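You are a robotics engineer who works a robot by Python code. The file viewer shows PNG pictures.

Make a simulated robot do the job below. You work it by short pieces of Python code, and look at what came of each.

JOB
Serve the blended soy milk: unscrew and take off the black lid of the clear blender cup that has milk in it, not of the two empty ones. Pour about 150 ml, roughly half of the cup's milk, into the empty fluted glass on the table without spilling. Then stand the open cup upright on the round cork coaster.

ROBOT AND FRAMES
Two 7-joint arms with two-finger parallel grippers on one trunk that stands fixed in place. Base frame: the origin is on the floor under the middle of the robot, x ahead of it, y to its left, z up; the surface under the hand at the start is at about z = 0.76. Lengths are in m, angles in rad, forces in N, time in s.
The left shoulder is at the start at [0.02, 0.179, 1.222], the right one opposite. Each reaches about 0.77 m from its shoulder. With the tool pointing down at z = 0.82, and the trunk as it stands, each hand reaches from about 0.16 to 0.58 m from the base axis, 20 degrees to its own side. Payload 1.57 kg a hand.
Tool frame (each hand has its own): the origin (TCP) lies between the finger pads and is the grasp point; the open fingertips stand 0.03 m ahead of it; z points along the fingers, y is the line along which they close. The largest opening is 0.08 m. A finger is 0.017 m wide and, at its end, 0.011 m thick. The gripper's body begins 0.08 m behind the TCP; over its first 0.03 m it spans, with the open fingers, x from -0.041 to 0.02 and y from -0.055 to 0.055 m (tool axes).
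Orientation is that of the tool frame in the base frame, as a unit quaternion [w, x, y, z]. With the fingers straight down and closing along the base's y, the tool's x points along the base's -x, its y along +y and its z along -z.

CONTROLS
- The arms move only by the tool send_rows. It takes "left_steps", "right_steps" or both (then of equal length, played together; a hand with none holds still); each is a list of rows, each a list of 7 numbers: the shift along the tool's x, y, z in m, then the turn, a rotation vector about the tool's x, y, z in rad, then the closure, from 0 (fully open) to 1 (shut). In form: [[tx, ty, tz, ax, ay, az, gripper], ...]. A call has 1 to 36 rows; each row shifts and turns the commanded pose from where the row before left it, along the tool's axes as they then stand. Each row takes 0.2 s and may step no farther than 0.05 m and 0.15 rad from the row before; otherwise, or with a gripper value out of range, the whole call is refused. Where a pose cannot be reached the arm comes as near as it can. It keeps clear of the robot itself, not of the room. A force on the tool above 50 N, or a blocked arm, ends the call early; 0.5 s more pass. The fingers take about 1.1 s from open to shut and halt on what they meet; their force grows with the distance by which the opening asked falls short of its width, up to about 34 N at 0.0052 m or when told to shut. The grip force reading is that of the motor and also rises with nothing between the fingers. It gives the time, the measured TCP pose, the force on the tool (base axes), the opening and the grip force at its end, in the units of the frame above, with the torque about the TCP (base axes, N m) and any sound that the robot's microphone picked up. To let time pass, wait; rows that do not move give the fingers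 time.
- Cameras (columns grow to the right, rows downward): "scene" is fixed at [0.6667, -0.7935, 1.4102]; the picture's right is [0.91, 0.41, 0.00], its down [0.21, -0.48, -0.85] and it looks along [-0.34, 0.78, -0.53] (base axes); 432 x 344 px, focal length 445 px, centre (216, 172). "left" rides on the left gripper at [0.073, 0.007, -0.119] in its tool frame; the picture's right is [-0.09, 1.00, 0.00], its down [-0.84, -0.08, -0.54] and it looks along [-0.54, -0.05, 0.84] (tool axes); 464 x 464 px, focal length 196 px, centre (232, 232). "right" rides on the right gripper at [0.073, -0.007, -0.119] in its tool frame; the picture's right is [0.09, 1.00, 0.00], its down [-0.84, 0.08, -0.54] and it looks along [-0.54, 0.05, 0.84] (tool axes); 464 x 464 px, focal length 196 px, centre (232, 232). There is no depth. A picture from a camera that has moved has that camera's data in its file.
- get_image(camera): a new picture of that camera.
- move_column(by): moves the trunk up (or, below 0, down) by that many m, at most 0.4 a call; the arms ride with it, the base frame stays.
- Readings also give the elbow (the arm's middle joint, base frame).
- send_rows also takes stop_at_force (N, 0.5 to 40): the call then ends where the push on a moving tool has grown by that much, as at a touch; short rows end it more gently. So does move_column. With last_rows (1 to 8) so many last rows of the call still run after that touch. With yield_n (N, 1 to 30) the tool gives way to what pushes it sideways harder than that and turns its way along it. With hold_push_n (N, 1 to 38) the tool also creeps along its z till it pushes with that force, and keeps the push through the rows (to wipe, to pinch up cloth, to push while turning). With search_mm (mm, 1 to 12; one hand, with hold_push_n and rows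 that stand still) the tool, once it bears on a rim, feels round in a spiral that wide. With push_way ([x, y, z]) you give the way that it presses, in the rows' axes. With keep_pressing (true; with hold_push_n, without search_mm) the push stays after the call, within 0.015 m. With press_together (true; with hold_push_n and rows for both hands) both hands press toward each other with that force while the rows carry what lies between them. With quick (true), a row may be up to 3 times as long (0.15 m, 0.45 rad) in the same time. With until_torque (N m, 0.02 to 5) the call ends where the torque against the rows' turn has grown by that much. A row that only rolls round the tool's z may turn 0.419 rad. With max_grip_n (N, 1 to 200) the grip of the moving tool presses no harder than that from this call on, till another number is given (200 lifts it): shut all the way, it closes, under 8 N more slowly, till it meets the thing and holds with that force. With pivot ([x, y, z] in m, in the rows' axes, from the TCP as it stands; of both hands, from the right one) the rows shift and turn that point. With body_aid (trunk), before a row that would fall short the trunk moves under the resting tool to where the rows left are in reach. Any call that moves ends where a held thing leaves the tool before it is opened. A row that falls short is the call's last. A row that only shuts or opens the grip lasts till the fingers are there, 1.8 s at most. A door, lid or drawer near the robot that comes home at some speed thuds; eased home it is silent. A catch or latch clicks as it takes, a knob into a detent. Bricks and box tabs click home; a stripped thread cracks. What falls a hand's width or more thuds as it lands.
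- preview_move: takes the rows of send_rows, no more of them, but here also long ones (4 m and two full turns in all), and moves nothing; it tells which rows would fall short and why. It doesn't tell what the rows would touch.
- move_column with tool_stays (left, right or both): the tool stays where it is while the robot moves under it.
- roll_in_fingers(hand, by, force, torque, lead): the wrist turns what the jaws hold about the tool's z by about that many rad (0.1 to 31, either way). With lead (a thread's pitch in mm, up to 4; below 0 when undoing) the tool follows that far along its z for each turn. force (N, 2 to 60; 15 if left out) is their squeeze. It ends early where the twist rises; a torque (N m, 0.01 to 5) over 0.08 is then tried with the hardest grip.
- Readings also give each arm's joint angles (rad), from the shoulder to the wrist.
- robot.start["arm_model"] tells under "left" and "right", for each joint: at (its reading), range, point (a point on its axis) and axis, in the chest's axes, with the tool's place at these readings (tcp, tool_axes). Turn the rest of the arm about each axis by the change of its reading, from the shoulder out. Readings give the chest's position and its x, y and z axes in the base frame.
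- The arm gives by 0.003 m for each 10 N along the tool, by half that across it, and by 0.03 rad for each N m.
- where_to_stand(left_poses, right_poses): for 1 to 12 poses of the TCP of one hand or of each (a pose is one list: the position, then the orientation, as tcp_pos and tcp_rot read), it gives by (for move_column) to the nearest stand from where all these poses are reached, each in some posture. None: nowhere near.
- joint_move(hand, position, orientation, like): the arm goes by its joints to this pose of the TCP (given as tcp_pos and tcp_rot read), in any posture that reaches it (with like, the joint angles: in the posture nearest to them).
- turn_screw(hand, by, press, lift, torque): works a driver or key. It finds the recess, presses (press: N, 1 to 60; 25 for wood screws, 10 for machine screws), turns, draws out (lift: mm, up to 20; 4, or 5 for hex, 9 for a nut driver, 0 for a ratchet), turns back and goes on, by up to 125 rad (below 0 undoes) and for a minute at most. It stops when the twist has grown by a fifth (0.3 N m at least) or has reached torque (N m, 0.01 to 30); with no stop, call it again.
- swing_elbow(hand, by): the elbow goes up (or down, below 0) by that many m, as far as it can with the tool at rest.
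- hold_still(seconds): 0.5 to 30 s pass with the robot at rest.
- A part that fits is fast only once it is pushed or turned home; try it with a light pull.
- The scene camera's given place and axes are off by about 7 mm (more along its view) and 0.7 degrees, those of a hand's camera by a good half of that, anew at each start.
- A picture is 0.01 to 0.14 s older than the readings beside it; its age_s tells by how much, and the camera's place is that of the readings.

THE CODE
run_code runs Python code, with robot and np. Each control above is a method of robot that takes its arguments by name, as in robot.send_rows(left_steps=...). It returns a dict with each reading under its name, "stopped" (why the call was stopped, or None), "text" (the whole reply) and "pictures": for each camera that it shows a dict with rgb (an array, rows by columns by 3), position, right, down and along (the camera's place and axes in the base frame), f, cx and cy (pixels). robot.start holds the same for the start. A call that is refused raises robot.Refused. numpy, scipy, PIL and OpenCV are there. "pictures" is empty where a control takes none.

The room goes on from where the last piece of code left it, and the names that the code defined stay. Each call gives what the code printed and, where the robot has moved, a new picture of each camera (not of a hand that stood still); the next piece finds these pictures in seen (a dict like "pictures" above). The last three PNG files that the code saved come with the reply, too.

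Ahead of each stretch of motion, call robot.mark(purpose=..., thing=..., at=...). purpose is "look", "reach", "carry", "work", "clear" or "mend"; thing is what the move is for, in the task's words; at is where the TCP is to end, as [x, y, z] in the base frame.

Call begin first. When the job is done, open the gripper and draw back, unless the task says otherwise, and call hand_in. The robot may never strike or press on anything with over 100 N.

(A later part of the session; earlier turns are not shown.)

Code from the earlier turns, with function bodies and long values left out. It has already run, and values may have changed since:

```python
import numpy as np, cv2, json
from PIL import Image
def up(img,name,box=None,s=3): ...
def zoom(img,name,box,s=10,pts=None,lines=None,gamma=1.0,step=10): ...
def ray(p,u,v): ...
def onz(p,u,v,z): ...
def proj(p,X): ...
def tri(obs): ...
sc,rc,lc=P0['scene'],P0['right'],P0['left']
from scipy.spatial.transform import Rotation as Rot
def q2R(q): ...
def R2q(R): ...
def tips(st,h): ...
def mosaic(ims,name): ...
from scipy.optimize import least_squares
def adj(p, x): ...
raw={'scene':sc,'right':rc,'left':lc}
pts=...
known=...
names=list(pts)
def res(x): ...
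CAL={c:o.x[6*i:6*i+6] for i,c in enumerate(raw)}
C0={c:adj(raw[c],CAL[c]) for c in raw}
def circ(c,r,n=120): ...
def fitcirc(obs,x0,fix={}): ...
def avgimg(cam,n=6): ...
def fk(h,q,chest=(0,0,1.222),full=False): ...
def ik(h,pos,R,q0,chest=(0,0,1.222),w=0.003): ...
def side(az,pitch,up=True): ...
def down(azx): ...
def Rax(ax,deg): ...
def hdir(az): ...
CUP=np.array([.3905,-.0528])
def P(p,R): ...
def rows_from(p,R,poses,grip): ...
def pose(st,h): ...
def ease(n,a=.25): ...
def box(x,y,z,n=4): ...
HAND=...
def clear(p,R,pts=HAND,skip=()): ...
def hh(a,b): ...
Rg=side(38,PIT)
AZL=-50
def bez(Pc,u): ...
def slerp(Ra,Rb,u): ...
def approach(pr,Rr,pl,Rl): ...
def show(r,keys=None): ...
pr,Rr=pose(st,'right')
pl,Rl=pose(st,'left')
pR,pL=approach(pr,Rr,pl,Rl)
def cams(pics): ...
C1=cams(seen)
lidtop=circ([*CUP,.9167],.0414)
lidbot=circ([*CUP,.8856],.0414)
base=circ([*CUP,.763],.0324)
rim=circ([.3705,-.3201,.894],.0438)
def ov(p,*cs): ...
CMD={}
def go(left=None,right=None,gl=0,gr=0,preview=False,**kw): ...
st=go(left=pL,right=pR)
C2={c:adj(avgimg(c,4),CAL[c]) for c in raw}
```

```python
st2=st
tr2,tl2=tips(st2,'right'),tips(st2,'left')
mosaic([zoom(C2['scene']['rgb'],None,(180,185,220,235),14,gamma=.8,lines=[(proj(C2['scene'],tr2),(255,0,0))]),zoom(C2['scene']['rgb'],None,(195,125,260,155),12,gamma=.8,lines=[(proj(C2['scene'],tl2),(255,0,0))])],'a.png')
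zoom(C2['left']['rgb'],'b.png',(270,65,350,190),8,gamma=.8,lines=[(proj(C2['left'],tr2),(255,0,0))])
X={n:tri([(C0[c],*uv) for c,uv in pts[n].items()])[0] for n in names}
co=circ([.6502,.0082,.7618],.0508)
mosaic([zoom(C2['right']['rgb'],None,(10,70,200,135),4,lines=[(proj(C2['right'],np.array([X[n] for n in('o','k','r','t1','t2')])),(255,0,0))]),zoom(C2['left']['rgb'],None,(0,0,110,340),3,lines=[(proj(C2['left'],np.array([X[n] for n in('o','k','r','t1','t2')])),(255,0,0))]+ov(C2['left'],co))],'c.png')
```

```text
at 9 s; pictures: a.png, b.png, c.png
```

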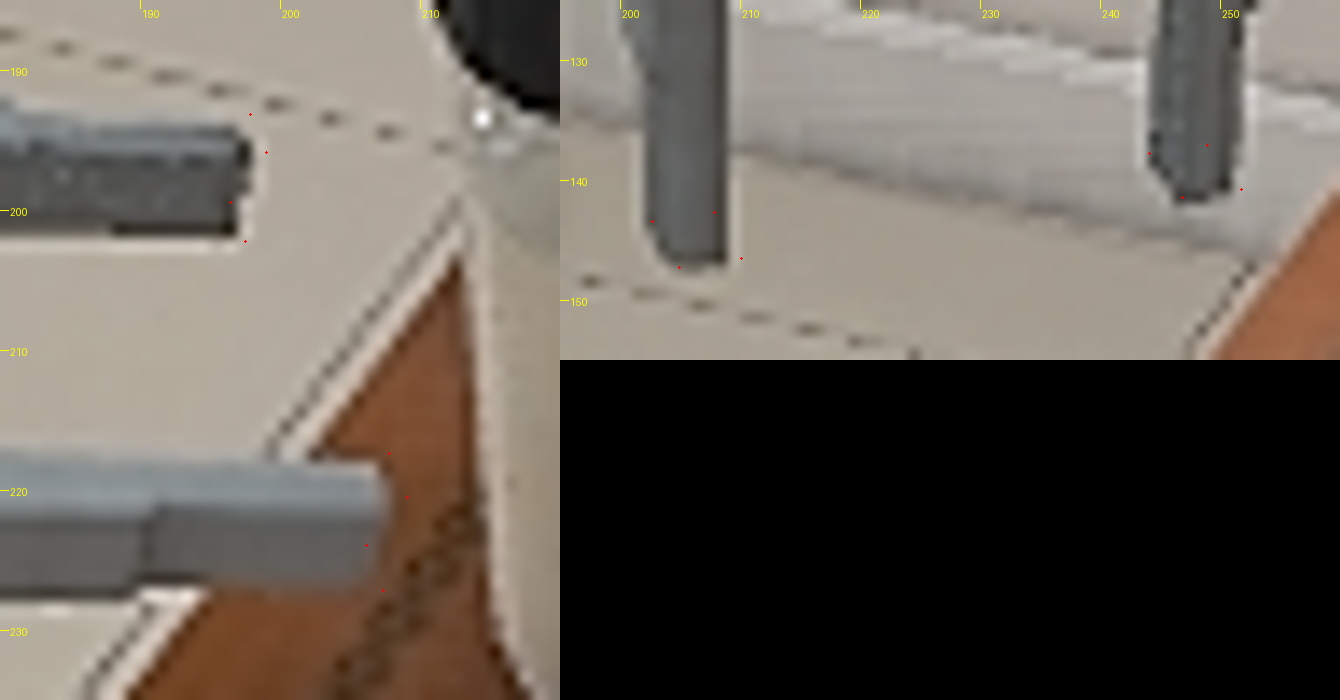

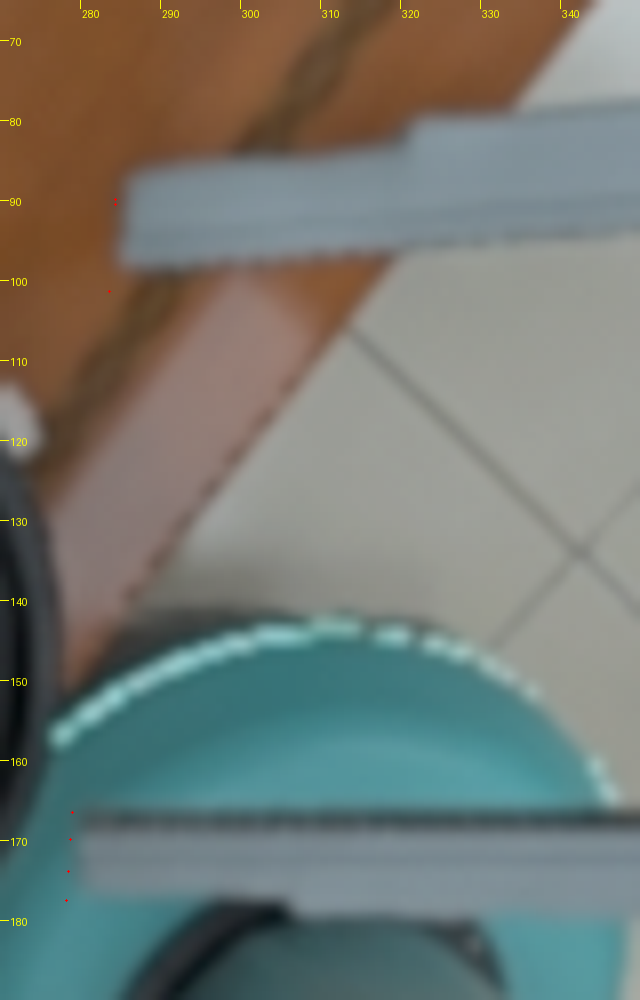

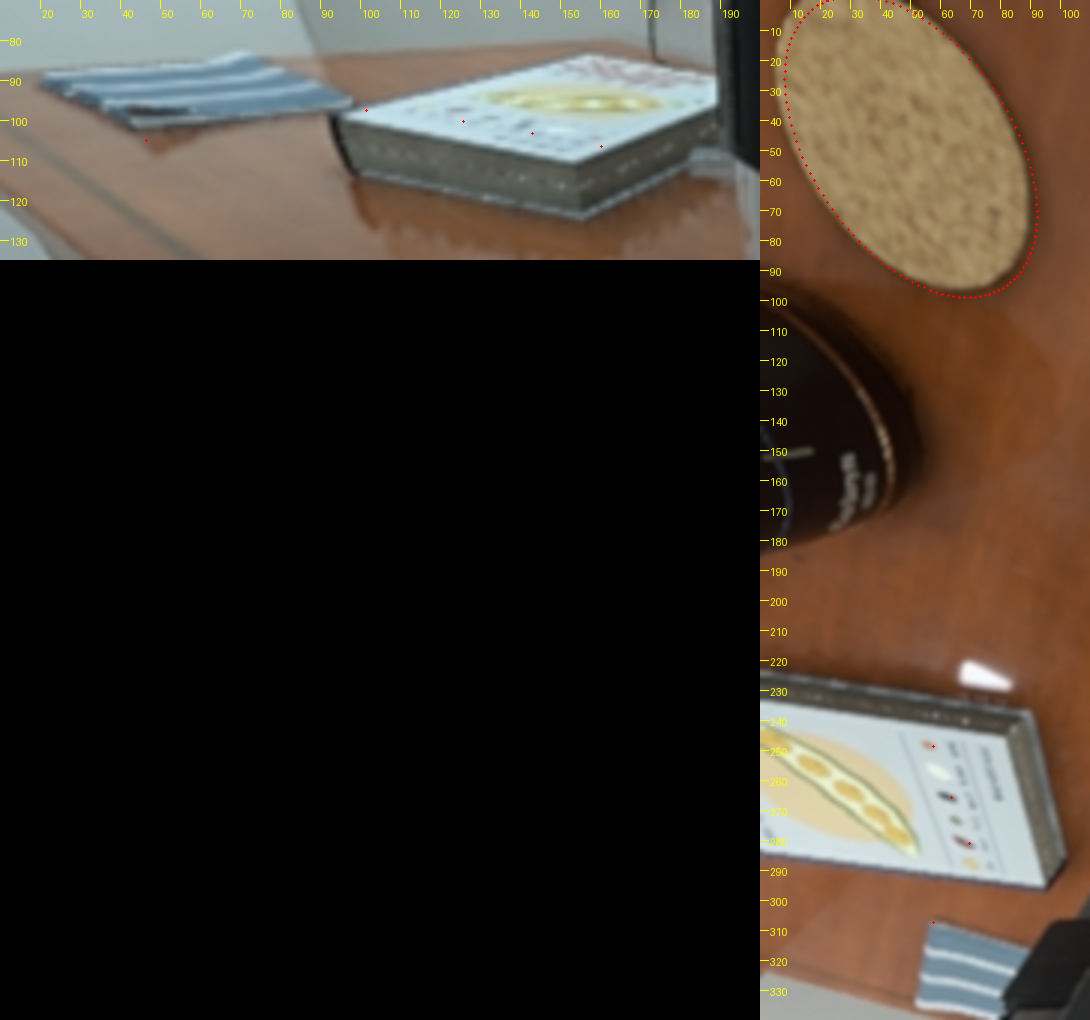

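```python
RAW2={c:robot.get_image(camera=c)['pictures'][c] for c in raw}
V={('scene',0):sc,('right',0):rc,('left',0):lc,('right',2):RAW2['right'],('left',2):RAW2['left']}
PT={n:{(c,0):uv for c,uv in d.items()} for n,d in pts.items() if n!='coaster'}
PT['hub'][('left',2)]=(234,150.7)
PT['tab1'][('left',2)]=(193.5,124.7);PT['tab2'][('left',2)]=(271.5,117.7)
PT['o'][('left',2)]=(56.3,248.3);PT['k'][('left',2)]=(62.3,265.3);PT['r'][('left',2)]=(67.3,280.5);PT['t1'][('left',2)]=(52.3,335);PT['t2'][('left',2)]=(57,306)
PT['t2'][('right',2)]=(43.5,102);PT['r'][('right',2)]=(124.5,97.3);PT['k'][('right',2)]=(141,100.4)
PT['bk']={('scene',0):(324.2,161),('left',0):(302.3,157.5),('right',2):(154,110.2),('left',2):(81.7,245.7)}
PT['bk2']={('scene',0):(324,171),('left',0):(298.2,155.5),('right',2):(155,125),('left',2):(90.3,237)}
CI={'lidtop':([.3905,-.0528,.918,.0414],{('scene',0):[(230,162),(220,164),(213,169),(210.85,175),(242,164),(249,169.5),(250.7,175)],
   ('right',0):[(361.7,156),(358,146),(356,172),(345,182),(333,185.6)],('left',0):[(81.5,93),(86,79),(99,70.6),(86,112),(98,126),(117,133.6)],
   ('left',2):[(190.7,147),(194,166),(203,180.3),(218,190.5),(234,193),(250,189.7),(264,179.5),(274,164),(277.6,146),(275.5,130),(199,120)],
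   ('right',2):[(188.6,53),(302,66.8),(250,55.6),(280,61)]}),
 'lidbot':([.3905,-.0528,.886,.041],{('scene',0):[(231,196),(220,194),(213,189),(243,193.2),(249,189)],('right',0):[(311.7,163),(315,153),(322,145),(332,139)],('left',0):[(143.7,112),(142,100),(136,89),(141.5,123)],
   ('right',2):[(196,110.5),(210,116.8),(230,121.8),(255,124.3),(275,123),(286,120)]}),
 'milk':([.3905,-.0528,.86,.033],{('scene',0):[(231,205.8),(220,204),(241,204)],('right',2):[(199.7,144),(210,135),(228,131.6),(250,135),(266,143),(272,152),(262,160),(245,162),(225,159.5),(207,152.3)]}),
 'coaster':([.65,.008,.762,.05],{('scene',0):[(326.3,241),(332,232.7),(345,229.7),(360,233),(370,240),(374,249),(370,256.5),(330,250)],('left',0):[(178,202),(183,194),(194,190.8),(205,194),(212.7,207),(209,217),(197,222.8)],
   ('left',2):[(5,25),(12,54),(33,82),(66,96),(84,87),(90,68),(81,37),(60,10)],('right',2):[(306.5,154),(300,146),(285,141.3),(291,161),(302,158.8)]}),
 'rim':([.3705,-.3201,.894,.0438],{('scene',0):[(162,241),(148,244.5),(138,253),(134,262),(139,272),(148,277.5),(160,279),(172,276),(182,269),(186.3,258),(182,248),(173,243)],
   ('right',0):[(197,109.7),(185,114),(178,123),(176,134),(180,148),(190,158),(202,161),(214,156.5),(221,147),(223,136),(219,122),(210,113)]})}
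KN=[((c,0),Xk,uv,s) for c,Xk,uv,s in known]
KN+=[(('scene',0),tr2[:4].mean(0),(206.9,222.5),.8),(('scene',0),tr2[4:].mean(0),(197,197.9),.8),(('scene',0),tl2[:4].mean(0),None,.8),(('scene',0),tl2[4:].mean(0),None,.8),(('left',2),tr2[:4].mean(0),None,1),(('left',2),tr2[4:].mean(0),None,1)]
cand={'scene':[(205.6,144.7),(248,139.2),(206.9,222.5),(197,197.9)],'left':[(285.3,92.7),(279.8,171.5)]}
KN2=[]
for k,Xk,uv,s in KN[len(known):]:
    pq=proj(adj(V[k],CAL[k[0]]),Xk)[0];uv=min(cand[k[0]],key=lambda w:np.linalg.norm(pq-w));KN2.append((k,Xk,uv,s))
KN=KN[:len(known)]+KN2
def cres(p,x,L):
    # distance in px of the points L from the image of a level circle
    Q=proj(p,circ(x[:3],x[3],360));L=np.array(L,float);i=np.linalg.norm(Q[None]-L[:,None],axis=2).argmin(1)
    t=Q[(i+1)%360]-Q[i-1];t/=np.linalg.norm(t,axis=1)[:,None];e=L-Q[i];return t[:,0]*e[:,1]-t[:,1]*e[:,0]
cn=list(raw);pn=list(PT);kn=list(CI);vn=[k for k in V if k[0]!='scene']
def unpack(x):
    cal={c:x[6*i:6*i+6] for i,c in enumerate(cn)};o=18
    pv={k:x[o+6*i:o+6*i+6] for i,k in enumerate(vn)};o+=6*len(vn)
    Pp={n:x[o+3*i:o+3*i+3] for i,n in enumerate(pn)};o+=3*len(pn)
    Cc={n:x[o+4*i:o+4*i+4] for i,n in enumerate(kn)}
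    return cal,pv,Pp,Cc
def res2(x,verbose=False):
    cal,pv,Pp,Cc=unpack(x);C={k:adj(p,cal[k[0]]+pv.get(k,0)) for k,p in V.items()};r=[]
    for c in cn:
        k=1 if c=='scene' else .6
        r+=list(cal[c][:3]/(np.array([.005,.005,.009])*k))+list(cal[c][3:]/(np.radians(.55)*k))
    for k in vn: r+=list(pv[k][:3]/.0006)+list(pv[k][3:]/.002)
    for n in pn:
        for k,uv in PT[n].items():
            e=proj(C[k],Pp[n])[0]-uv;r+=list(e/.7)
            if verbose and np.abs(e).max()>1: print(n,k,e)
    for n in kn:
        for k,L in CI[n][1].items():
            e=cres(C[k],Cc[n],L);r+=list(e/.7)
            if verbose: print(n,k,e.round(1))
    for n in('lidbot','milk'): r+=list((Cc[n][:2]-Cc['lidtop'][:2])/.0001)
    r+=list((Pp['hub'][:2]-Cc['lidtop'][:2])/.0003)
    for k,Xk,uv,s in KN:
        e=proj(C[k],Xk)[0]-uv;r+=list(e/s)
        if verbose: print('known',k,e)
    return np.array(r)
x0=np.r_[np.concatenate([CAL[c] for c in cn]),np.zeros(6*len(vn)),np.concatenate([tri([(adj(V[k],CAL[k[0]]),*uv) for k,uv in PT[n].items()])[0] for n in pn]),np.concatenate([CI[n][0] for n in kn])]
o=least_squares(res2,x0,x_scale=.01,loss='soft_l1',max_nfev=40);res2(o.x,True)
cal,pv,Pp,Cc=unpack(o.x);print(cal,pv,Pp,Cc,sep='\n')
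```

```text
t1 ('scene', 0) [-0.6314 -3.7124]
t1 ('left', 2) [  0.2943 -23.9308]
t2 ('left', 2) [52.7317 16.4595]
lidtop ('scene', 0) [ 0.1 -0.3 -0.6  1.2  0.1 -0.7  0.1]
lidtop ('right', 0) [-0.6 -0.4 -0.8 -0.5 -0. ]
lidtop ('left', 0) [-0.4 -1.2  0.3  0.6  0.3  0.1]
lidtop ('left', 2) [-0.1  0.4  0.6  0.5 -0.1 -0.  -0.4 -0.2  0.2  0.9 -0.3]
lidtop ('right', 2) [ 0.   0.2  0.5 -0.1]
lidbot ('scene', 0) [ 0.3  0.3  0.1 -0.4 -0.1]
lidbot ('right', 0) [-0.3 -0.2 -0.4  0.2]
lidbot ('left', 0) [-0.   0.2 -0.1  0.5]
lidbot ('right', 2) [-0.2 -0.1  0.2  0.2 -0.2  0.1]
milk ('scene', 0) [-0.3  0.3 -0.1]
milk ('right', 2) [ 0.6 -0.3  0.6  0.1 -0.9 -0.1  0.2  0.  -0.2 -0.2]
coaster ('scene', 0) [-0.  -0.2  0.   0.2  0.2 -0.  -0.3  0.1]
coaster ('left', 0) [ 0.1  0.1 -0.1  0.4  0.3  0.   0.8]
coaster ('left', 2) [-0.9  0.4  0.6 -0.9 -0.7  0.7  0.2 -0.2]
coaster ('right', 2) [-0.2  0.6  0.2  0.9 -0. ]
rim ('scene', 0) [ 0.8  0.3 -0.7 -0.  -0.2  0.4  0.6  0.2 -0.2 -0.6  0.1  0.3]
rim ('right', 0) [-0.3 -0.3 -0.1  0.1  0.2  0.1 -0.1 -0.3 -0.3  0.1  0.4  0.2]
known ('scene', 0) [-0.5503  0.1649]
known ('scene', 0) [-0.2489 -0.0974]
known ('scene', 0) [ 0.1045 -0.122 ]
known ('scene', 0) [ 0.0873 -0.0801]
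known ('right', 0) [-1.2448 -0.6805]
known ('left', 0) [-0.2204 -0.5774]
known ('scene', 0) [-0.0275 -0.0311]
known ('scene', 0) [-0.0162  0.143 ]
known ('scene', 0) [-0.4424  0.1939]
known ('scene', 0) [0.2519 0.3199]
known ('left', 2) [-0.6012 -0.4145]
known ('left', 2) [-0.6301  0.8699]
{'scene': array([ 0.0025, -0.    ,  0.0084, -0.001 ,  0.0163, -0.0028]), 'right': array([-0.0015,  0.0036,  0.0088,  0.0004,  0.002 ,  0.0015]), 'left': array([-0.005 , -0.0005,  0.0063, -0.0024, -0.0031,  0.001 ])}
{('right', 0): array([-0.0001, -0.0002, -0.0003,  0.0011, -0.0001,  0.0003]), ('left', 0): array([-0.0002, -0.0001, -0.0002, -0.    , -0.0007,  0.0009]), ('right', 2): array([ 0.0001,  0.0004,  0.0004, -0.001 ,  0.0003, -0.0001]), ('left', 2): array([ 0.0001,  0.    ,  0.0002, -0.0002,  0.0004, -0.0008])}
{'hub': array([ 0.392 , -0.0524,  0.9085]), 'tab1': array([ 0.4377, -0.0453,  0.8813]), 'tab2': array([ 0.3757, -0.0963,  0.8861]), 'bcap': array([ 0.5095, -0.252 ,  0.8544]), 'o': array([0.5739, 0.334 , 0.7912]), 'k': array([0.555 , 0.3799, 0.7907]), 'r': array([0.5357, 0.4254, 0.7908]), 't1': array([0.5503, 0.594 , 0.7811]), 't2': array([0.404 , 0.6043, 0.7573]), 'hub2': array([ 0.6477, -0.2502,  0.9099]), 'bk': array([0.5322, 0.2967, 0.7901]), 'bk2': array([0.5335, 0.2981, 0.758 ])}
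{'lidtop': array([ 0.392 , -0.0524,  0.9174,  0.041 ]), 'lidbot': array([ 0.392 , -0.0524,  0.8865,  0.041 ]), 'milk': array([ 0.392 , -0.0524,  0.8554,  0.0343]), 'coaster': array([0.6502, 0.0078, 0.7639, 0.0503]), 'rim': array([ 0.3719, -0.3173,  0.8937,  0.0434])}
at 9 s; pictures: none, as the robot has not moved
```

```python
PT['t1'][('left',2)]=(57,306);del PT['t2'][('left',2)]
o=least_squares(res2,o.x,x_scale=.01,loss='soft_l1',max_nfev=40)
cal,pv,Pp,Cc=unpack(o.x);print(cal,Pp,Cc,sep='\n')
CAL=cal
C2={c:dict(adj(RAW2[c],CAL[c]+pv.get((c,2),0)),rgb=C2[c]['rgb']) for c in raw}
CUP=Cc['lidtop'][:2].copy();GL=Cc['rim'][:2].copy();CO=Cc['coaster'][:2].copy()
def sil(p,u,v,c):
    o_,d=ray(p,u,v);t=((c-o_[:2])@d[:2])/(d[:2]@d[:2]);X=o_+t*d;return round(float(np.linalg.norm(X[:2]-c)),4),round(float(X[2]),4)
for uv in [(194.3,112),(196.3,135),(198,160),(200,180),(202.3,205),(204,218),(285,122),(279,143),(270,170),(263,192),(255.5,215),(252,225)]: print(uv,sil(C2['right'],*uv,CUP))
for uv in [(213.3,200),(214,215),(215.3,230),(247.5,200),(245.6,215),(243.7,230)]: print(uv,sil(C2['scene'],*uv,CUP))
for z in(.758,.76,.762): print(z,np.linalg.norm(onz(C2['right'],231,235.3,z)[:2]-CUP),np.linalg.norm(onz(C2['scene'],229,239.3,z)[:2]-CUP))
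```

```text
{'scene': array([ 0.002 , -0.0007,  0.0089, -0.0018,  0.0169, -0.0026]), 'right': array([-0.0014,  0.0035,  0.0088,  0.0004,  0.0017,  0.002 ]), 'left': array([-0.0046, -0.0008,  0.0064, -0.0032, -0.0046,  0.0005])}
{'hub': array([ 0.392 , -0.0525,  0.9087]), 'tab1': array([ 0.4377, -0.0455,  0.8814]), 'tab2': array([ 0.3758, -0.0963,  0.8862]), 'bcap': array([ 0.5095, -0.2522,  0.8548]), 'o': array([0.5741, 0.3335, 0.7917]), 'k': array([0.5552, 0.3793, 0.7912]), 'r': array([0.5359, 0.4246, 0.7913]), 't1': array([0.5538, 0.6116, 0.758 ]), 't2': array([0.4034, 0.6017, 0.7585]), 'hub2': array([ 0.6476, -0.2504,  0.9103]), 'bk': array([0.5324, 0.2963, 0.7905]), 'bk2': array([0.5338, 0.2978, 0.7583])}
{'lidtop': array([ 0.3921, -0.0525,  0.9175,  0.0409]), 'lidbot': array([ 0.3921, -0.0525,  0.8866,  0.041 ]), 'milk': array([ 0.392 , -0.0525,  0.8556,  0.0343]), 'coaster': array([0.6502, 0.0076, 0.7641, 0.0503]), 'rim': array([ 0.3719, -0.3172,  0.894 ,  0.0433])}
(194.3, 112) (0.0386, 0.8815)
(196.3, 135) (0.0377, 0.8633)
(198, 160) (0.0369, 0.84)
(200, 180) (0.0355, 0.8178)
(202.3, 205) (0.0336, 0.7842)
(204, 218) (0.0318, 0.7635)
(285, 122) (0.0389, 0.8821)
(279, 143) (0.0384, 0.8649)
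(270, 170) (0.0363, 0.838)
(263, 192) (0.0346, 0.8114)
(255.5, 215) (0.0323, 0.7774)
(252, 225) (0.0308, 0.76)
(213.3, 200) (0.0365, 0.8463)
(214, 215) (0.0347, 0.8056)
(215.3, 230) (0.0314, 0.7631)
(247.5, 200) (0.0371, 0.8496)
(245.6, 215) (0.0349, 0.8089)
(243.7, 230) (0.0326, 0.7663)
0.758 0.025749803644256483 0.025360446283586736
0.76 0.02764750095010993 0.027695985276189446
0.762 0.029550352891119028 0.030031542837770337
at 9 s; pictures: none, as the robot has not moved
```

```python
def line(a,b,n,acc=.3): return [(a[0]+(b[0]-a[0])*u,slerp(a[1],b[1],u)) for u in ease(n,acc)]
GZ=.816
gp=np.r_[CUP,GZ]-.005*Rg[:,2]
path=line(CMD['right'],(gp,Rg),9)
t=go(right=path,preview=True);print(t)
if 'every row is in reach' in t:
    robot.mark(purpose='reach',thing='blender cup with milk',at=gp.tolist())
    st=go(right=path,stop_at_force=None) if False else go(right=path);show(st)
    p,R=pose(st,'right');print('cup axis in tool',R.T@(np.r_[CUP,GZ]-p))
```

```text
every row is in reach
right err mm [0.7 0.4 0.3] deg [-0.14  0.06  0.35]
stopped: None t 10.9
left [ 0.3711 -0.0267  1.0002] x [ 0.647 -0.763  0.   ] z [ 0. -0. -1.] F [-0.5, 0.3, -1.0] T [0.02, 0.02, -0.01] w 0.0799 g 0.1 
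   q [1.604, 0.271, -1.391, 1.698, 1.63, -1.756, -2.571] elbow [0.3047, 0.2301, 1.1598]
right [ 0.3889 -0.0551  0.8173] x [0.164 0.131 0.978] z [ 0.767  0.606 -0.21 ] F [-0.6, 0.6, 0.9] T [0.02, -0.04, -0.02] w 0.0801 g 0.0 
   q [-0.094, 0.686, -0.611, 1.997, 0.035, -0.145, -2.686] elbow [0.023, -0.3509, 0.9074]
chest [-0.0011, -0.0002, 1.1448]
cup axis in tool [-0.0004 -0.0001  0.0043]
at 11 s; pictures: scene, right
```

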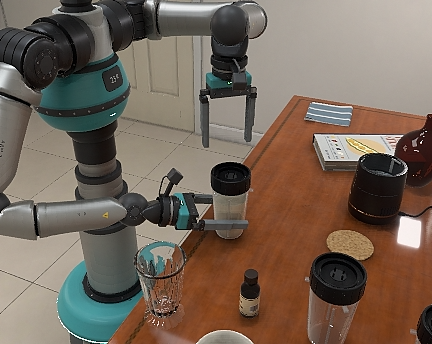

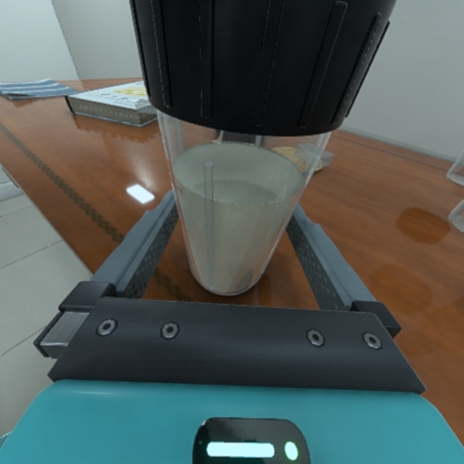

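```python
robot.mark(purpose='reach',thing='blender cup with milk',at=gp.tolist())
st=robot.send_rows(right_steps=[[0,0,0,0,0,0,g] for g in(.08,.16,.3,1,1,1)]);show(st);print(st['text'])
```

```text
stopped: None t 12.4
left [ 0.3711 -0.0267  1.0001] x [ 0.647 -0.763  0.   ] z [ 0. -0. -1.] F [-0.4, 0.0, 0.1] T [0.0, -0.01, 0.02] w 0.0799 g 0.0 
   q [1.604, 0.271, -1.391, 1.698, 1.63, -1.756, -2.571] elbow [0.3047, 0.2301, 1.1598]
right [ 0.3888 -0.0553  0.8174] x [0.166 0.131 0.977] z [ 0.77   0.602 -0.212] F [0.7, 0.7, -0.4] T [-0.02, -0.01, -0.03] w 0.0689 g 33.3 
   q [-0.101, 0.679, -0.604, 2.0, 0.03, -0.15, -2.686] elbow [0.0205, -0.3507, 0.9074]
chest [-0.0011, -0.0002, 1.1448]
clock: 12.4
left_tcp_pos: [0.3711, -0.0267, 1.0001]
left_tcp_rot: [0.0, 0.907, -0.42, 0.0]
left_wrist_force: [-0.4, 0.0, 0.1]
left_mean force: [0.05, -0.19, 0.16]
left_wrist_torque: [0.0, -0.01, 0.02]
left_width: 0.0799
left_finger_force: 0.0
left_joint angles: [1.604, 0.271, -1.391, 1.698, 1.63, -1.756, -2.571]
left_elbow: [0.3047, 0.2301, 1.1598]
right_tcp_pos: [0.3888, -0.0553, 0.8174]
right_tcp_rot: [-0.204, 0.736, 0.254, 0.594]
right_wrist_force: [0.7, 0.7, -0.4]
right_mean force: [-0.03, 0.11, 0.04]
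right_wrist_torque: [-0.02, -0.01, -0.03]
right_width: 0.0689
right_finger_force: 33.3
right_joint angles: [-0.101, 0.679, -0.604, 2.0, 0.03, -0.15, -2.686]
right_elbow: [0.0205, -0.3507, 0.9074]
right joints allow a turn about the tool's z of: [4.712, -1.745]
trunk travel left (down, up): [-0.198, 0.372]
chest position: [-0.0011, -0.0002, 1.1448]
chest axes: [[1.0, 0.0, 0.0], [0.0, 1.0, 0.0], [0.0, 0.0, 1.0]]
at 12 s; pictures: scene, right
```

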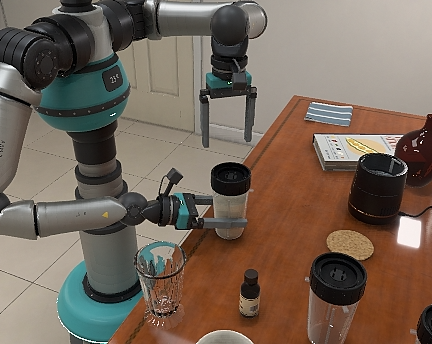

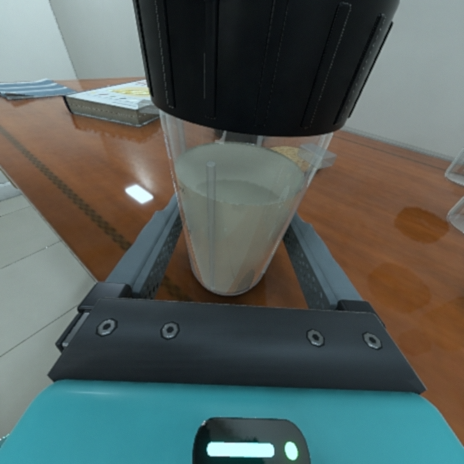

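```python
L3=adj(avgimg('left',4),CAL['left'])
def studs(p,guess):
    g=cv2.GaussianBlur(p['f32'].mean(2),(0,0),.6);out=[]
    for u,v in guess:
        u0,v0=int(u),int(v);w=g[v0-4:v0+5,u0-4:u0+5];j,i=np.unravel_index(w.argmin(),w.shape);u0+=i-4;v0+=j-4
        w=g[v0-2:v0+3,u0-2:u0+3];w=np.clip(np.percentile(w,70)-w,0,None);yy,xx=np.mgrid[-2:3,-2:3]
        out.append((u0+.5+(w*xx).sum()/w.sum(),v0+.5+(w*yy).sum()/w.sum()))
    return np.array(out)
s3=studs(L3,[(231,141),(243.4,147.5),(237.3,160.6),(225,154.5)]);print(s3)
H=np.mean([onz(L3,*uv,.910) for uv in s3],0);print(H)
zoom(L3['rgb'],'a.png',(170,70,340,200),7,gamma=.55,lines=ov(L3,circ([*H[:2],.9175],.041)))
```

```text
[[231.4132 140.1465]
 [244.5336 146.4971]
 [237.8101 160.2989]
 [225.2922 154.2907]]
[ 0.3921 -0.0534  0.91  ]
at 12 s; pictures: a.png
```

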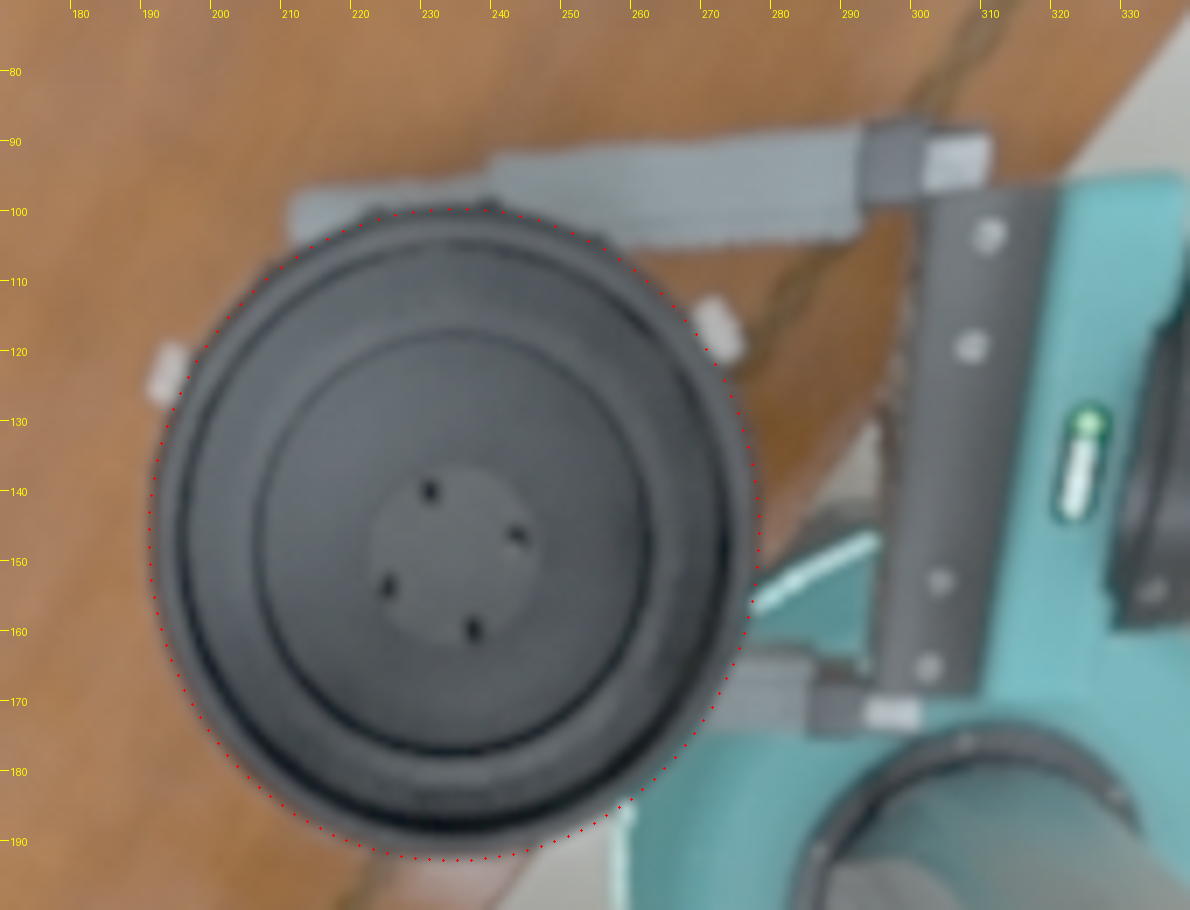

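```python
LID=H[:2].copy();LZ=.9225
Rl=down(AZL)
tg=np.r_[LID,LZ]-.029*hdir(AZL)
p0=CMD['left'][0]
path=[(bez([p0,tg+[0,0,.045]-.003*hdir(AZL),tg],u),Rl) for u in ease(9,.3)]
t=go(left=path,preview=True);print(t)
robot.mark(purpose='reach',thing='black lid of the milk cup',at=(np.r_[LID,LZ]-.02*hdir(AZL)).tolist())
if 'every row is in reach' in t:
    st=go(left=path);show(st)
    p,R=pose(st,'left');print('lid axis in tool',R.T@(np.r_[LID,.9175]-p))
```

```text
every row is in reach
left err mm [ 0.6  0.4 -0.9] deg [0.15 0.06 0.31]
stopped: None t 14.7
left [ 0.3741 -0.0308  0.9216] x [ 0.647 -0.763 -0.003] z [-0.001  0.003 -1.   ] F [0.9, 0.7, 0.2] T [-0.01, 0.01, -0.01] w 0.0799 g 0.1 
   q [1.464, 0.271, -1.487, 1.698, 1.478, -1.639, -2.588] elbow [0.3082, 0.2312, 1.121]
right [ 0.3888 -0.0553  0.8174] x [0.166 0.131 0.977] z [ 0.77   0.602 -0.212] F [0.6, 0.5, -0.3] T [0.01, -0.05, -0.05] w 0.0689 g 33.9 
   q [-0.099, 0.681, -0.606, 2.0, 0.03, -0.15, -2.686] elbow [0.0206, -0.3519, 0.9079]
chest [-0.0011, -0.0002, 1.1448]
lid axis in tool [0.0289 0.0009 0.004 ]
at 15 s; pictures: scene, left
```

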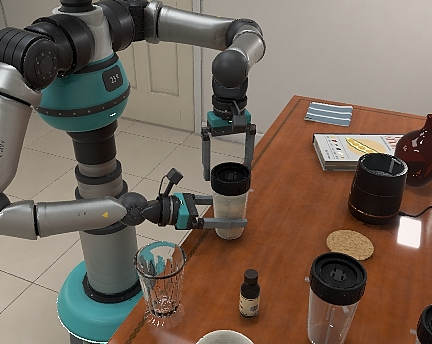

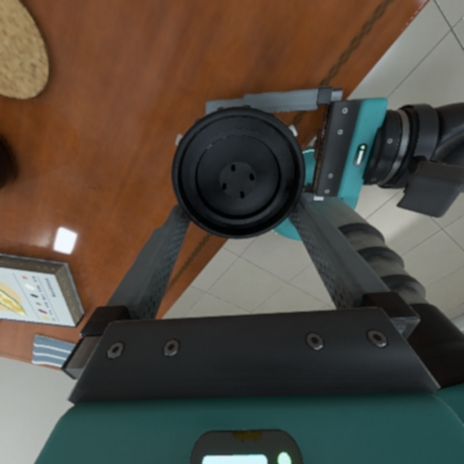

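```python
rows=[[.002,.0004,0,0,0,0,0]]*2+[[.0015,0,0,0,0,0,0]]*8
st=robot.send_rows(left_steps=rows,stop_at_force=3);show(st);print(st['text'][:200])
p,R=pose(st,'left');print('lid axis in tool',R.T@(np.r_[LID,.9175]-p))
```

```text
stopped: stopped in row 8 (left hand): the force on the tool changed by as much as was asked; the commanded pose now lies on the row's line, as far along as the tool got t 16.7
left [ 0.3796 -0.0381  0.9215] x [ 0.647 -0.763 -0.003] z [-0.001  0.003 -1.   ] F [-0.6, 1.6, -1.4] T [0.03, -0.04, 0.0] w 0.0799 g 0.0 
   q [1.464, 0.241, -1.489, 1.656, 1.475, -1.639, -2.601] elbow [0.3079, 0.222, 1.1155]
right [ 0.3889 -0.0555  0.8174] x [0.168 0.129 0.977] z [ 0.77   0.602 -0.212] F [-0.4, -1.7, 0.1] T [-0.06, -0.01, -0.02] w 0.0689 g 33.3 
   q [-0.099, 0.682, -0.606, 1.998, 0.031, -0.148, -2.684] elbow [0.0189, -0.3525, 0.9093]
chest [-0.0011, -0.0002, 1.1448]
clock: 16.7
left_tcp_pos: [0.3796, -0.0381, 0.9215]
left_tcp_rot: [-0.001, 0.907, -0.42, -0.001]
left_wrist_force: [-0.6, 1.6, -1.4]
left_wrist_torque: [0.03, -0.04, 0.0]
left_width: 0.0799
left_finge
lid axis in tool [0.0198 0.0004 0.0039]
at 17 s; pictures: scene, left
```

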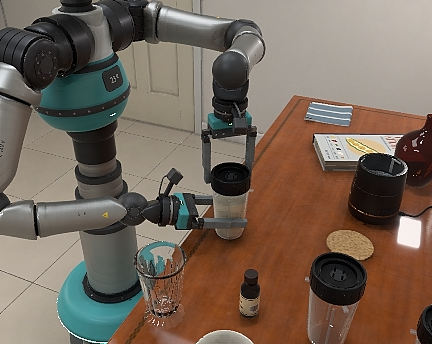

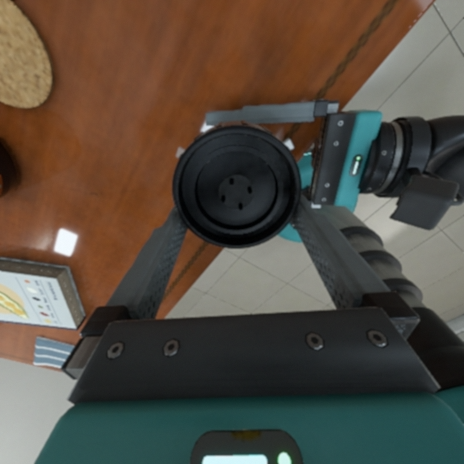

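```python
st=robot.send_rows(left_steps=[[0,0,0,0,0,0,g] for g in(.05,.15,1,1,1,1)]);show(st)
print(st.get('left_mean force'),st.get('right_mean force'),[l for l in st['text'].split('\n') if 'allow' in l or 'sound' in l])
L4=adj(avgimg('left',3),CAL['left'])
p,R=pose(st,'left');print('lid axis in tool',R.T@(np.r_[LID,.9175]-p))
zoom(L4['rgb'],'a.png',(160,110,320,260),7,gamma=.55,lines=ov(L4,circ([*LID,.9175],.041)))
```

```text
stopped: None t 18.3
left [ 0.3798 -0.038   0.9215] x [ 0.647 -0.763  0.   ] z [ 0. -0. -1.] F [-0.8, 0.0, -0.8] T [-0.03, 0.05, -0.04] w 0.0791 g 33.3 
   q [1.464, 0.241, -1.487, 1.656, 1.475, -1.639, -2.602] elbow [0.3074, 0.2244, 1.1151]
right [ 0.389  -0.0554  0.8174] x [0.168 0.129 0.977] z [ 0.77   0.602 -0.212] F [-0.5, -0.2, -0.3] T [-0.06, -0.04, 0.0] w 0.0689 g 33.8 
   q [-0.099, 0.682, -0.606, 2.0, 0.031, -0.152, -2.684] elbow [0.0189, -0.3525, 0.9093]
chest [-0.0011, -0.0002, 1.1448]
[-0.41, -0.15, -0.16] [-0.08, 0.01, -0.04] ["left joints allow a turn about the tool's z of: [0.349, -5.585]"]
lid axis in tool [0.0197 0.0006 0.004 ]
at 18 s; pictures: scene, a.png
```

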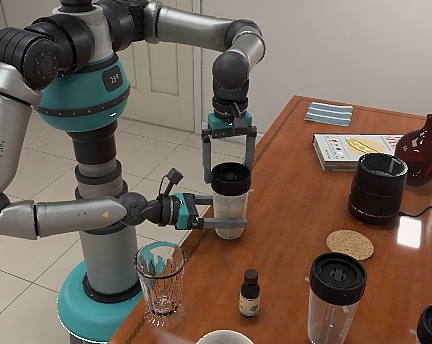

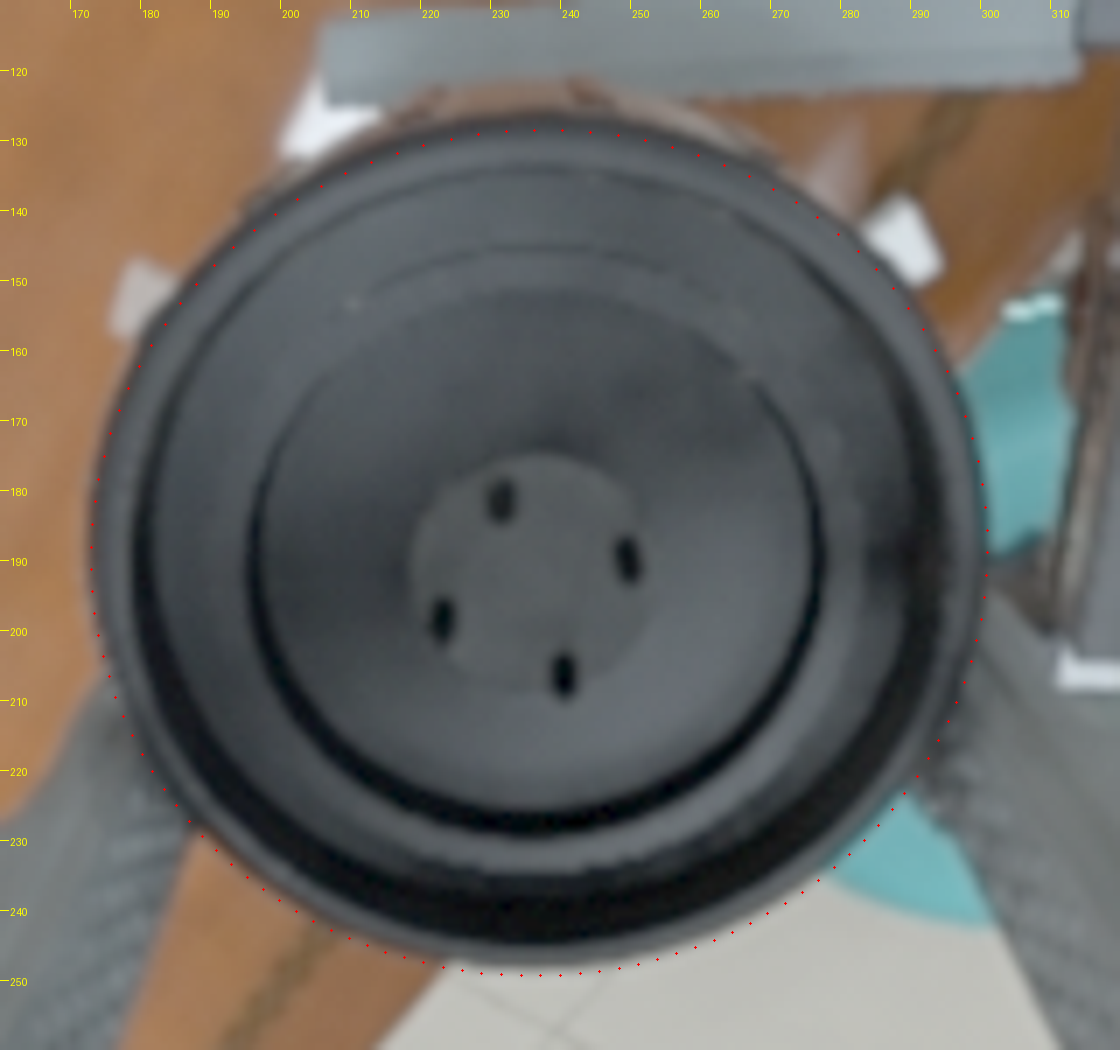

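```python
PIV=[.0204,.0005,0.]
def unscrew(steps,lead,**kw):
    rows=[[0,0,-lead*a/(2*np.pi),0,0,-a,1] for a in steps]
    r=robot.send_rows(left_steps=rows,pivot=PIV,**kw);show(r)
    print(r.get('left_mean force'),r.get('right_mean force'),[l for l in r['text'].split('\n') if 'allow' in l or 'sound' in l or 'hear' in l])
    p,R=pose(r,'left');print('lid axis in tool',R.T@(np.r_[LID,.9175]-p),'az',np.degrees(np.arctan2(R[1,0],R[0,0])));return r
robot.mark(purpose='work',thing='unscrew the black lid',at=[float(LID[0]),float(LID[1]),.925])
st=unscrew([.04,.07,.1,.12,.14,.14,.14,.14,.1,0,0,0],.003,until_torque=2.0)
```

```text
stopped: None t 20.8
left [ 0.3699 -0.0574  0.9222] x [ 0.994  0.11  -0.01 ] z [-0.01   0.003 -1.   ] F [-4.5, 0.6, 2.6] T [0.02, 0.24, -0.04] w 0.0758 g 33.3 
   q [1.428, 0.182, -1.442, 1.637, 1.443, -1.684, -1.59] elbow [0.3096, 0.2052, 1.108]
right [ 0.3899 -0.0571  0.8167] x [0.171 0.124 0.977] z [ 0.77   0.602 -0.212] F [3.6, 0.3, 0.1] T [0.08, 0.15, 0.12] w 0.069 g 33.2 
   q [-0.089, 0.688, -0.613, 1.997, 0.042, -0.15, -2.677] elbow [0.0208, -0.3534, 0.9104]
chest [-0.0014, -0.0002, 1.1448]
[-5.2, 0.08, 2.42] [3.63, 0.02, -0.11] ["left joints allow a turn about the tool's z of: [1.396, -4.538]"]
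lid axis in tool [ 0.0225 -0.0015  0.0045] az 6.310056815902685
at 21 s; pictures: scene, left
```

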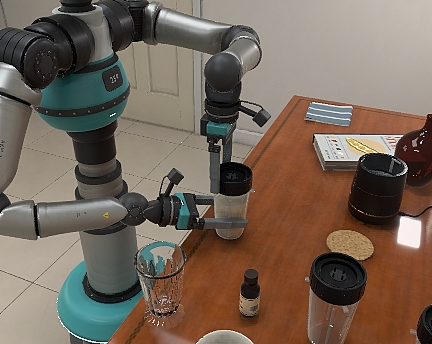

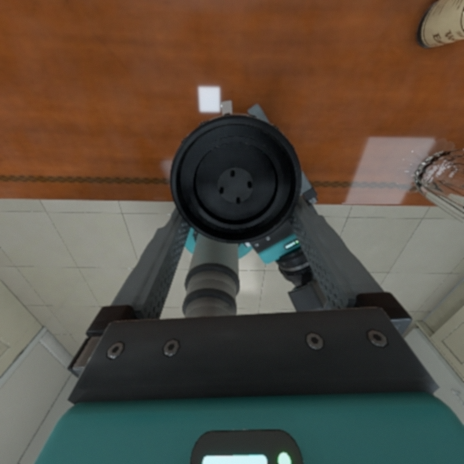

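```python
def darkblobs(p,c,rad=22,n=4):
    g=cv2.GaussianBlur(p['f32'].mean(2),(0,0),1.0);bg=cv2.medianBlur(np.clip(g,0,255).astype(np.uint8),11).astype(float);d=bg-g
    yy,xx=np.mgrid[:g.shape[0],:g.shape[1]];d=np.where((xx-c[0])**2+(yy-c[1])**2<rad**2,d,0);out=[]
    for _ in range(n):
        j,i=np.unravel_index(d.argmax(),d.shape);m=((xx-i)**2+(yy-j)**2<25);w=np.clip(d-d[j,i]*.3,0,None)*m
        out.append(((w*xx).sum()/w.sum()+.5,(w*yy).sum()/w.sum()+.5));d=np.where((xx-i)**2+(yy-j)**2<49,0,d)
    return np.array(out)
def lidstate(p,r,c=(236,189),dz=0.0):
    b=darkblobs(p,c);pp,R=pose(r,'left');W=np.array([onz(p,*uv,pp[2]-.0105+dz) for uv in b]);c=W.mean(0)
    a=np.degrees(np.angle(np.mean(((W-c)@[1,1j,0])**4)))/4
    print('studs centre',c,'in tool',R.T@(c-pp),'stud az mod 90',round(a%90,1),'radii',np.linalg.norm(W-c,axis=1).round(4));return c,R.T@(c-pp)
lidstate(L4,dict(left_tcp_pos=[.3798,-.038,.9215],left_tcp_rot=R2q(down(-49.7))))
C5={c:adj(avgimg(c,3),CAL[c]) for c in raw}
c5,t5=lidstate(C5['left'],st)
zoom(C5['left']['rgb'],'a.png',(155,90,330,260),6,gamma=.55,lines=ov(C5['left'],circ([*c5[:2],.918],.041)))
mosaic([zoom(C5['scene']['rgb'],None,(195,150,275,250),7,gamma=.7,lines=ov(C5['scene'],circ([*LID,.9175],.041),circ([*CUP,.763],.032))),Image.fromarray(C5['right']['rgb']).resize((700,700))],'b.png')
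```

```text
studs centre [ 0.3927 -0.0539  0.911 ] in tool [0.0205 0.0004 0.0105] stud az mod 90 53.8 radii [0.0094 0.0094 0.0092 0.0093]
studs centre [ 0.396  -0.0521  0.9117] in tool [ 0.0266 -0.0023  0.0103] stud az mod 90 13.0 radii [0.0094 0.0092 0.0094 0.0092]
at 21 s; pictures: a.png, b.png
```

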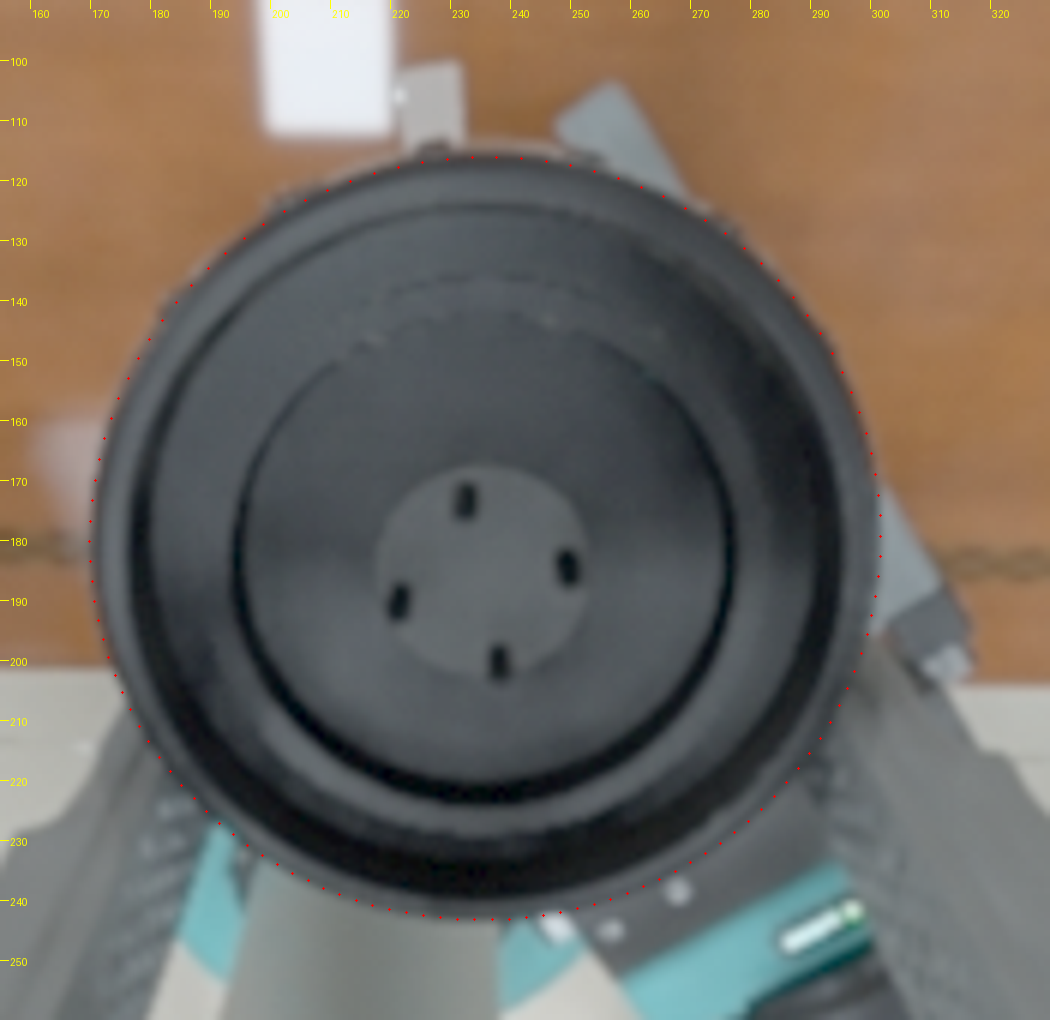

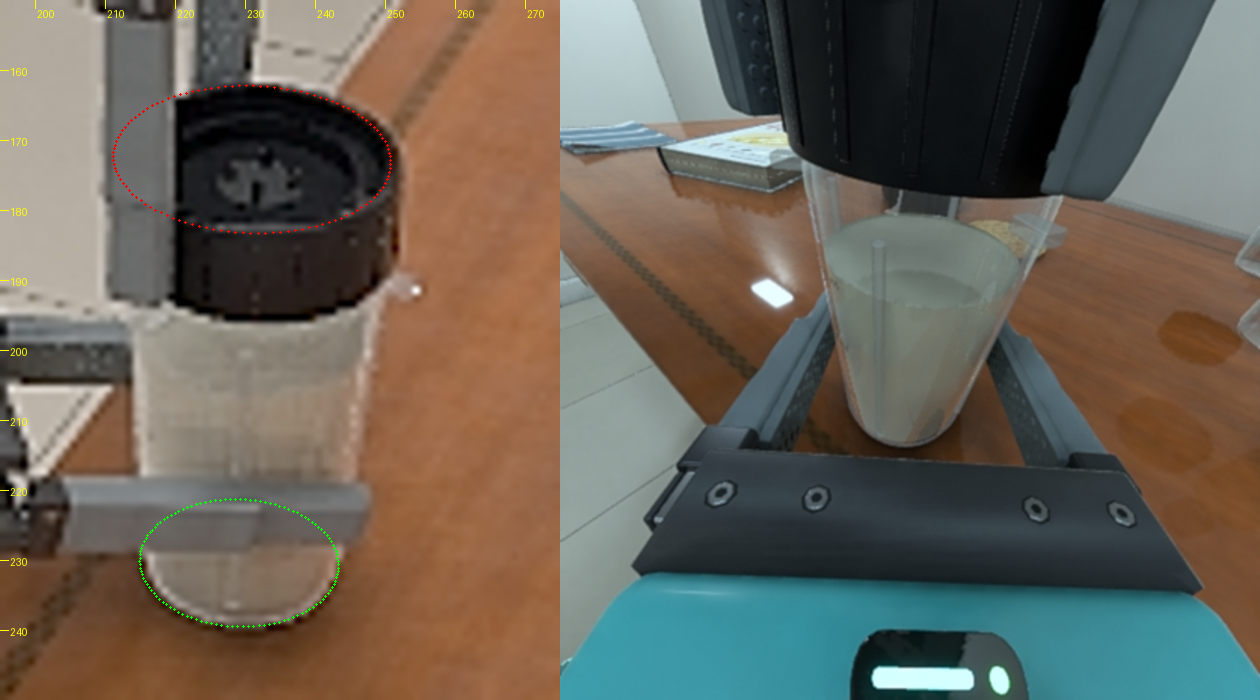

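```python
LID=np.array([.3927,-.0539]);az=-49.7+np.degrees(.99);zl=.9215+.003*.99/6.283
def lidpose(az,off,z,y=0.): 
    R=down(az);return (np.r_[LID,z]-off*R[:,0]-y*R[:,1],R)
CMD['left']=lidpose(az,.0204,zl,.0005)
robot.mark(purpose='mend',thing='black lid: seat the grip again after it slid',at=lidpose(-66,.0205,zl)[0].tolist())
path=[lidpose(az,.022,zl),lidpose(az,.025,zl),lidpose(az-2,.028,zl)]+[lidpose(az-2+(-66-az+2)*u,.028,zl+.0005*u) for u in ease(11,.2)]
g=[.05,0,0]+[0]*11
print(go(left=path,gl=g,preview=True))
st=go(left=path,gl=g);show(st)
C6={c:adj(avgimg(c,3),CAL[c]) for c in('left','scene')}
c6,t6=lidstate(C6['left'],st,c=(235,182))
zoom(C6['scene']['rgb'],'a.png',(195,150,275,250),7,gamma=.7,lines=ov(C6['scene'],circ([*LID,.9175],.041),circ([*CUP,.763],.032)))
```

```text
every row is in reach
left err mm [-2.4 -0.9  1.5] deg [ 0.16  0.03 -0.24]
stopped: None t 23.9
left [ 0.3789 -0.0292  0.924 ] x [ 0.403 -0.915 -0.003] z [-0.001  0.003 -1.   ] F [-0.3, -0.6, -0.5] T [-0.01, 0.01, 0.0] w 0.0801 g 0.0 
   q [1.47, 0.271, -1.48, 1.677, 1.48, -1.648, -2.899] elbow [0.3093, 0.2292, 1.1162]
right [ 0.3877 -0.0571  0.8168] x [0.166 0.131 0.977] z [ 0.772  0.6   -0.212] F [0.7, 0.0, -0.8] T [-0.11, -0.08, -0.04] w 0.069 g 33.2 
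   q [-0.099, 0.684, -0.604, 2.009, 0.031, -0.157, -2.683] elbow [0.0212, -0.3516, 0.9089]
chest [-0.0001, 0.0008, 1.1424]
studs centre [ 0.3923 -0.0542  0.9135] in tool [ 0.0283 -0.0022  0.0104] stud az mod 90 12.8 radii [0.0092 0.0092 0.009  0.0091]
at 24 s; pictures: scene, left, a.png
```

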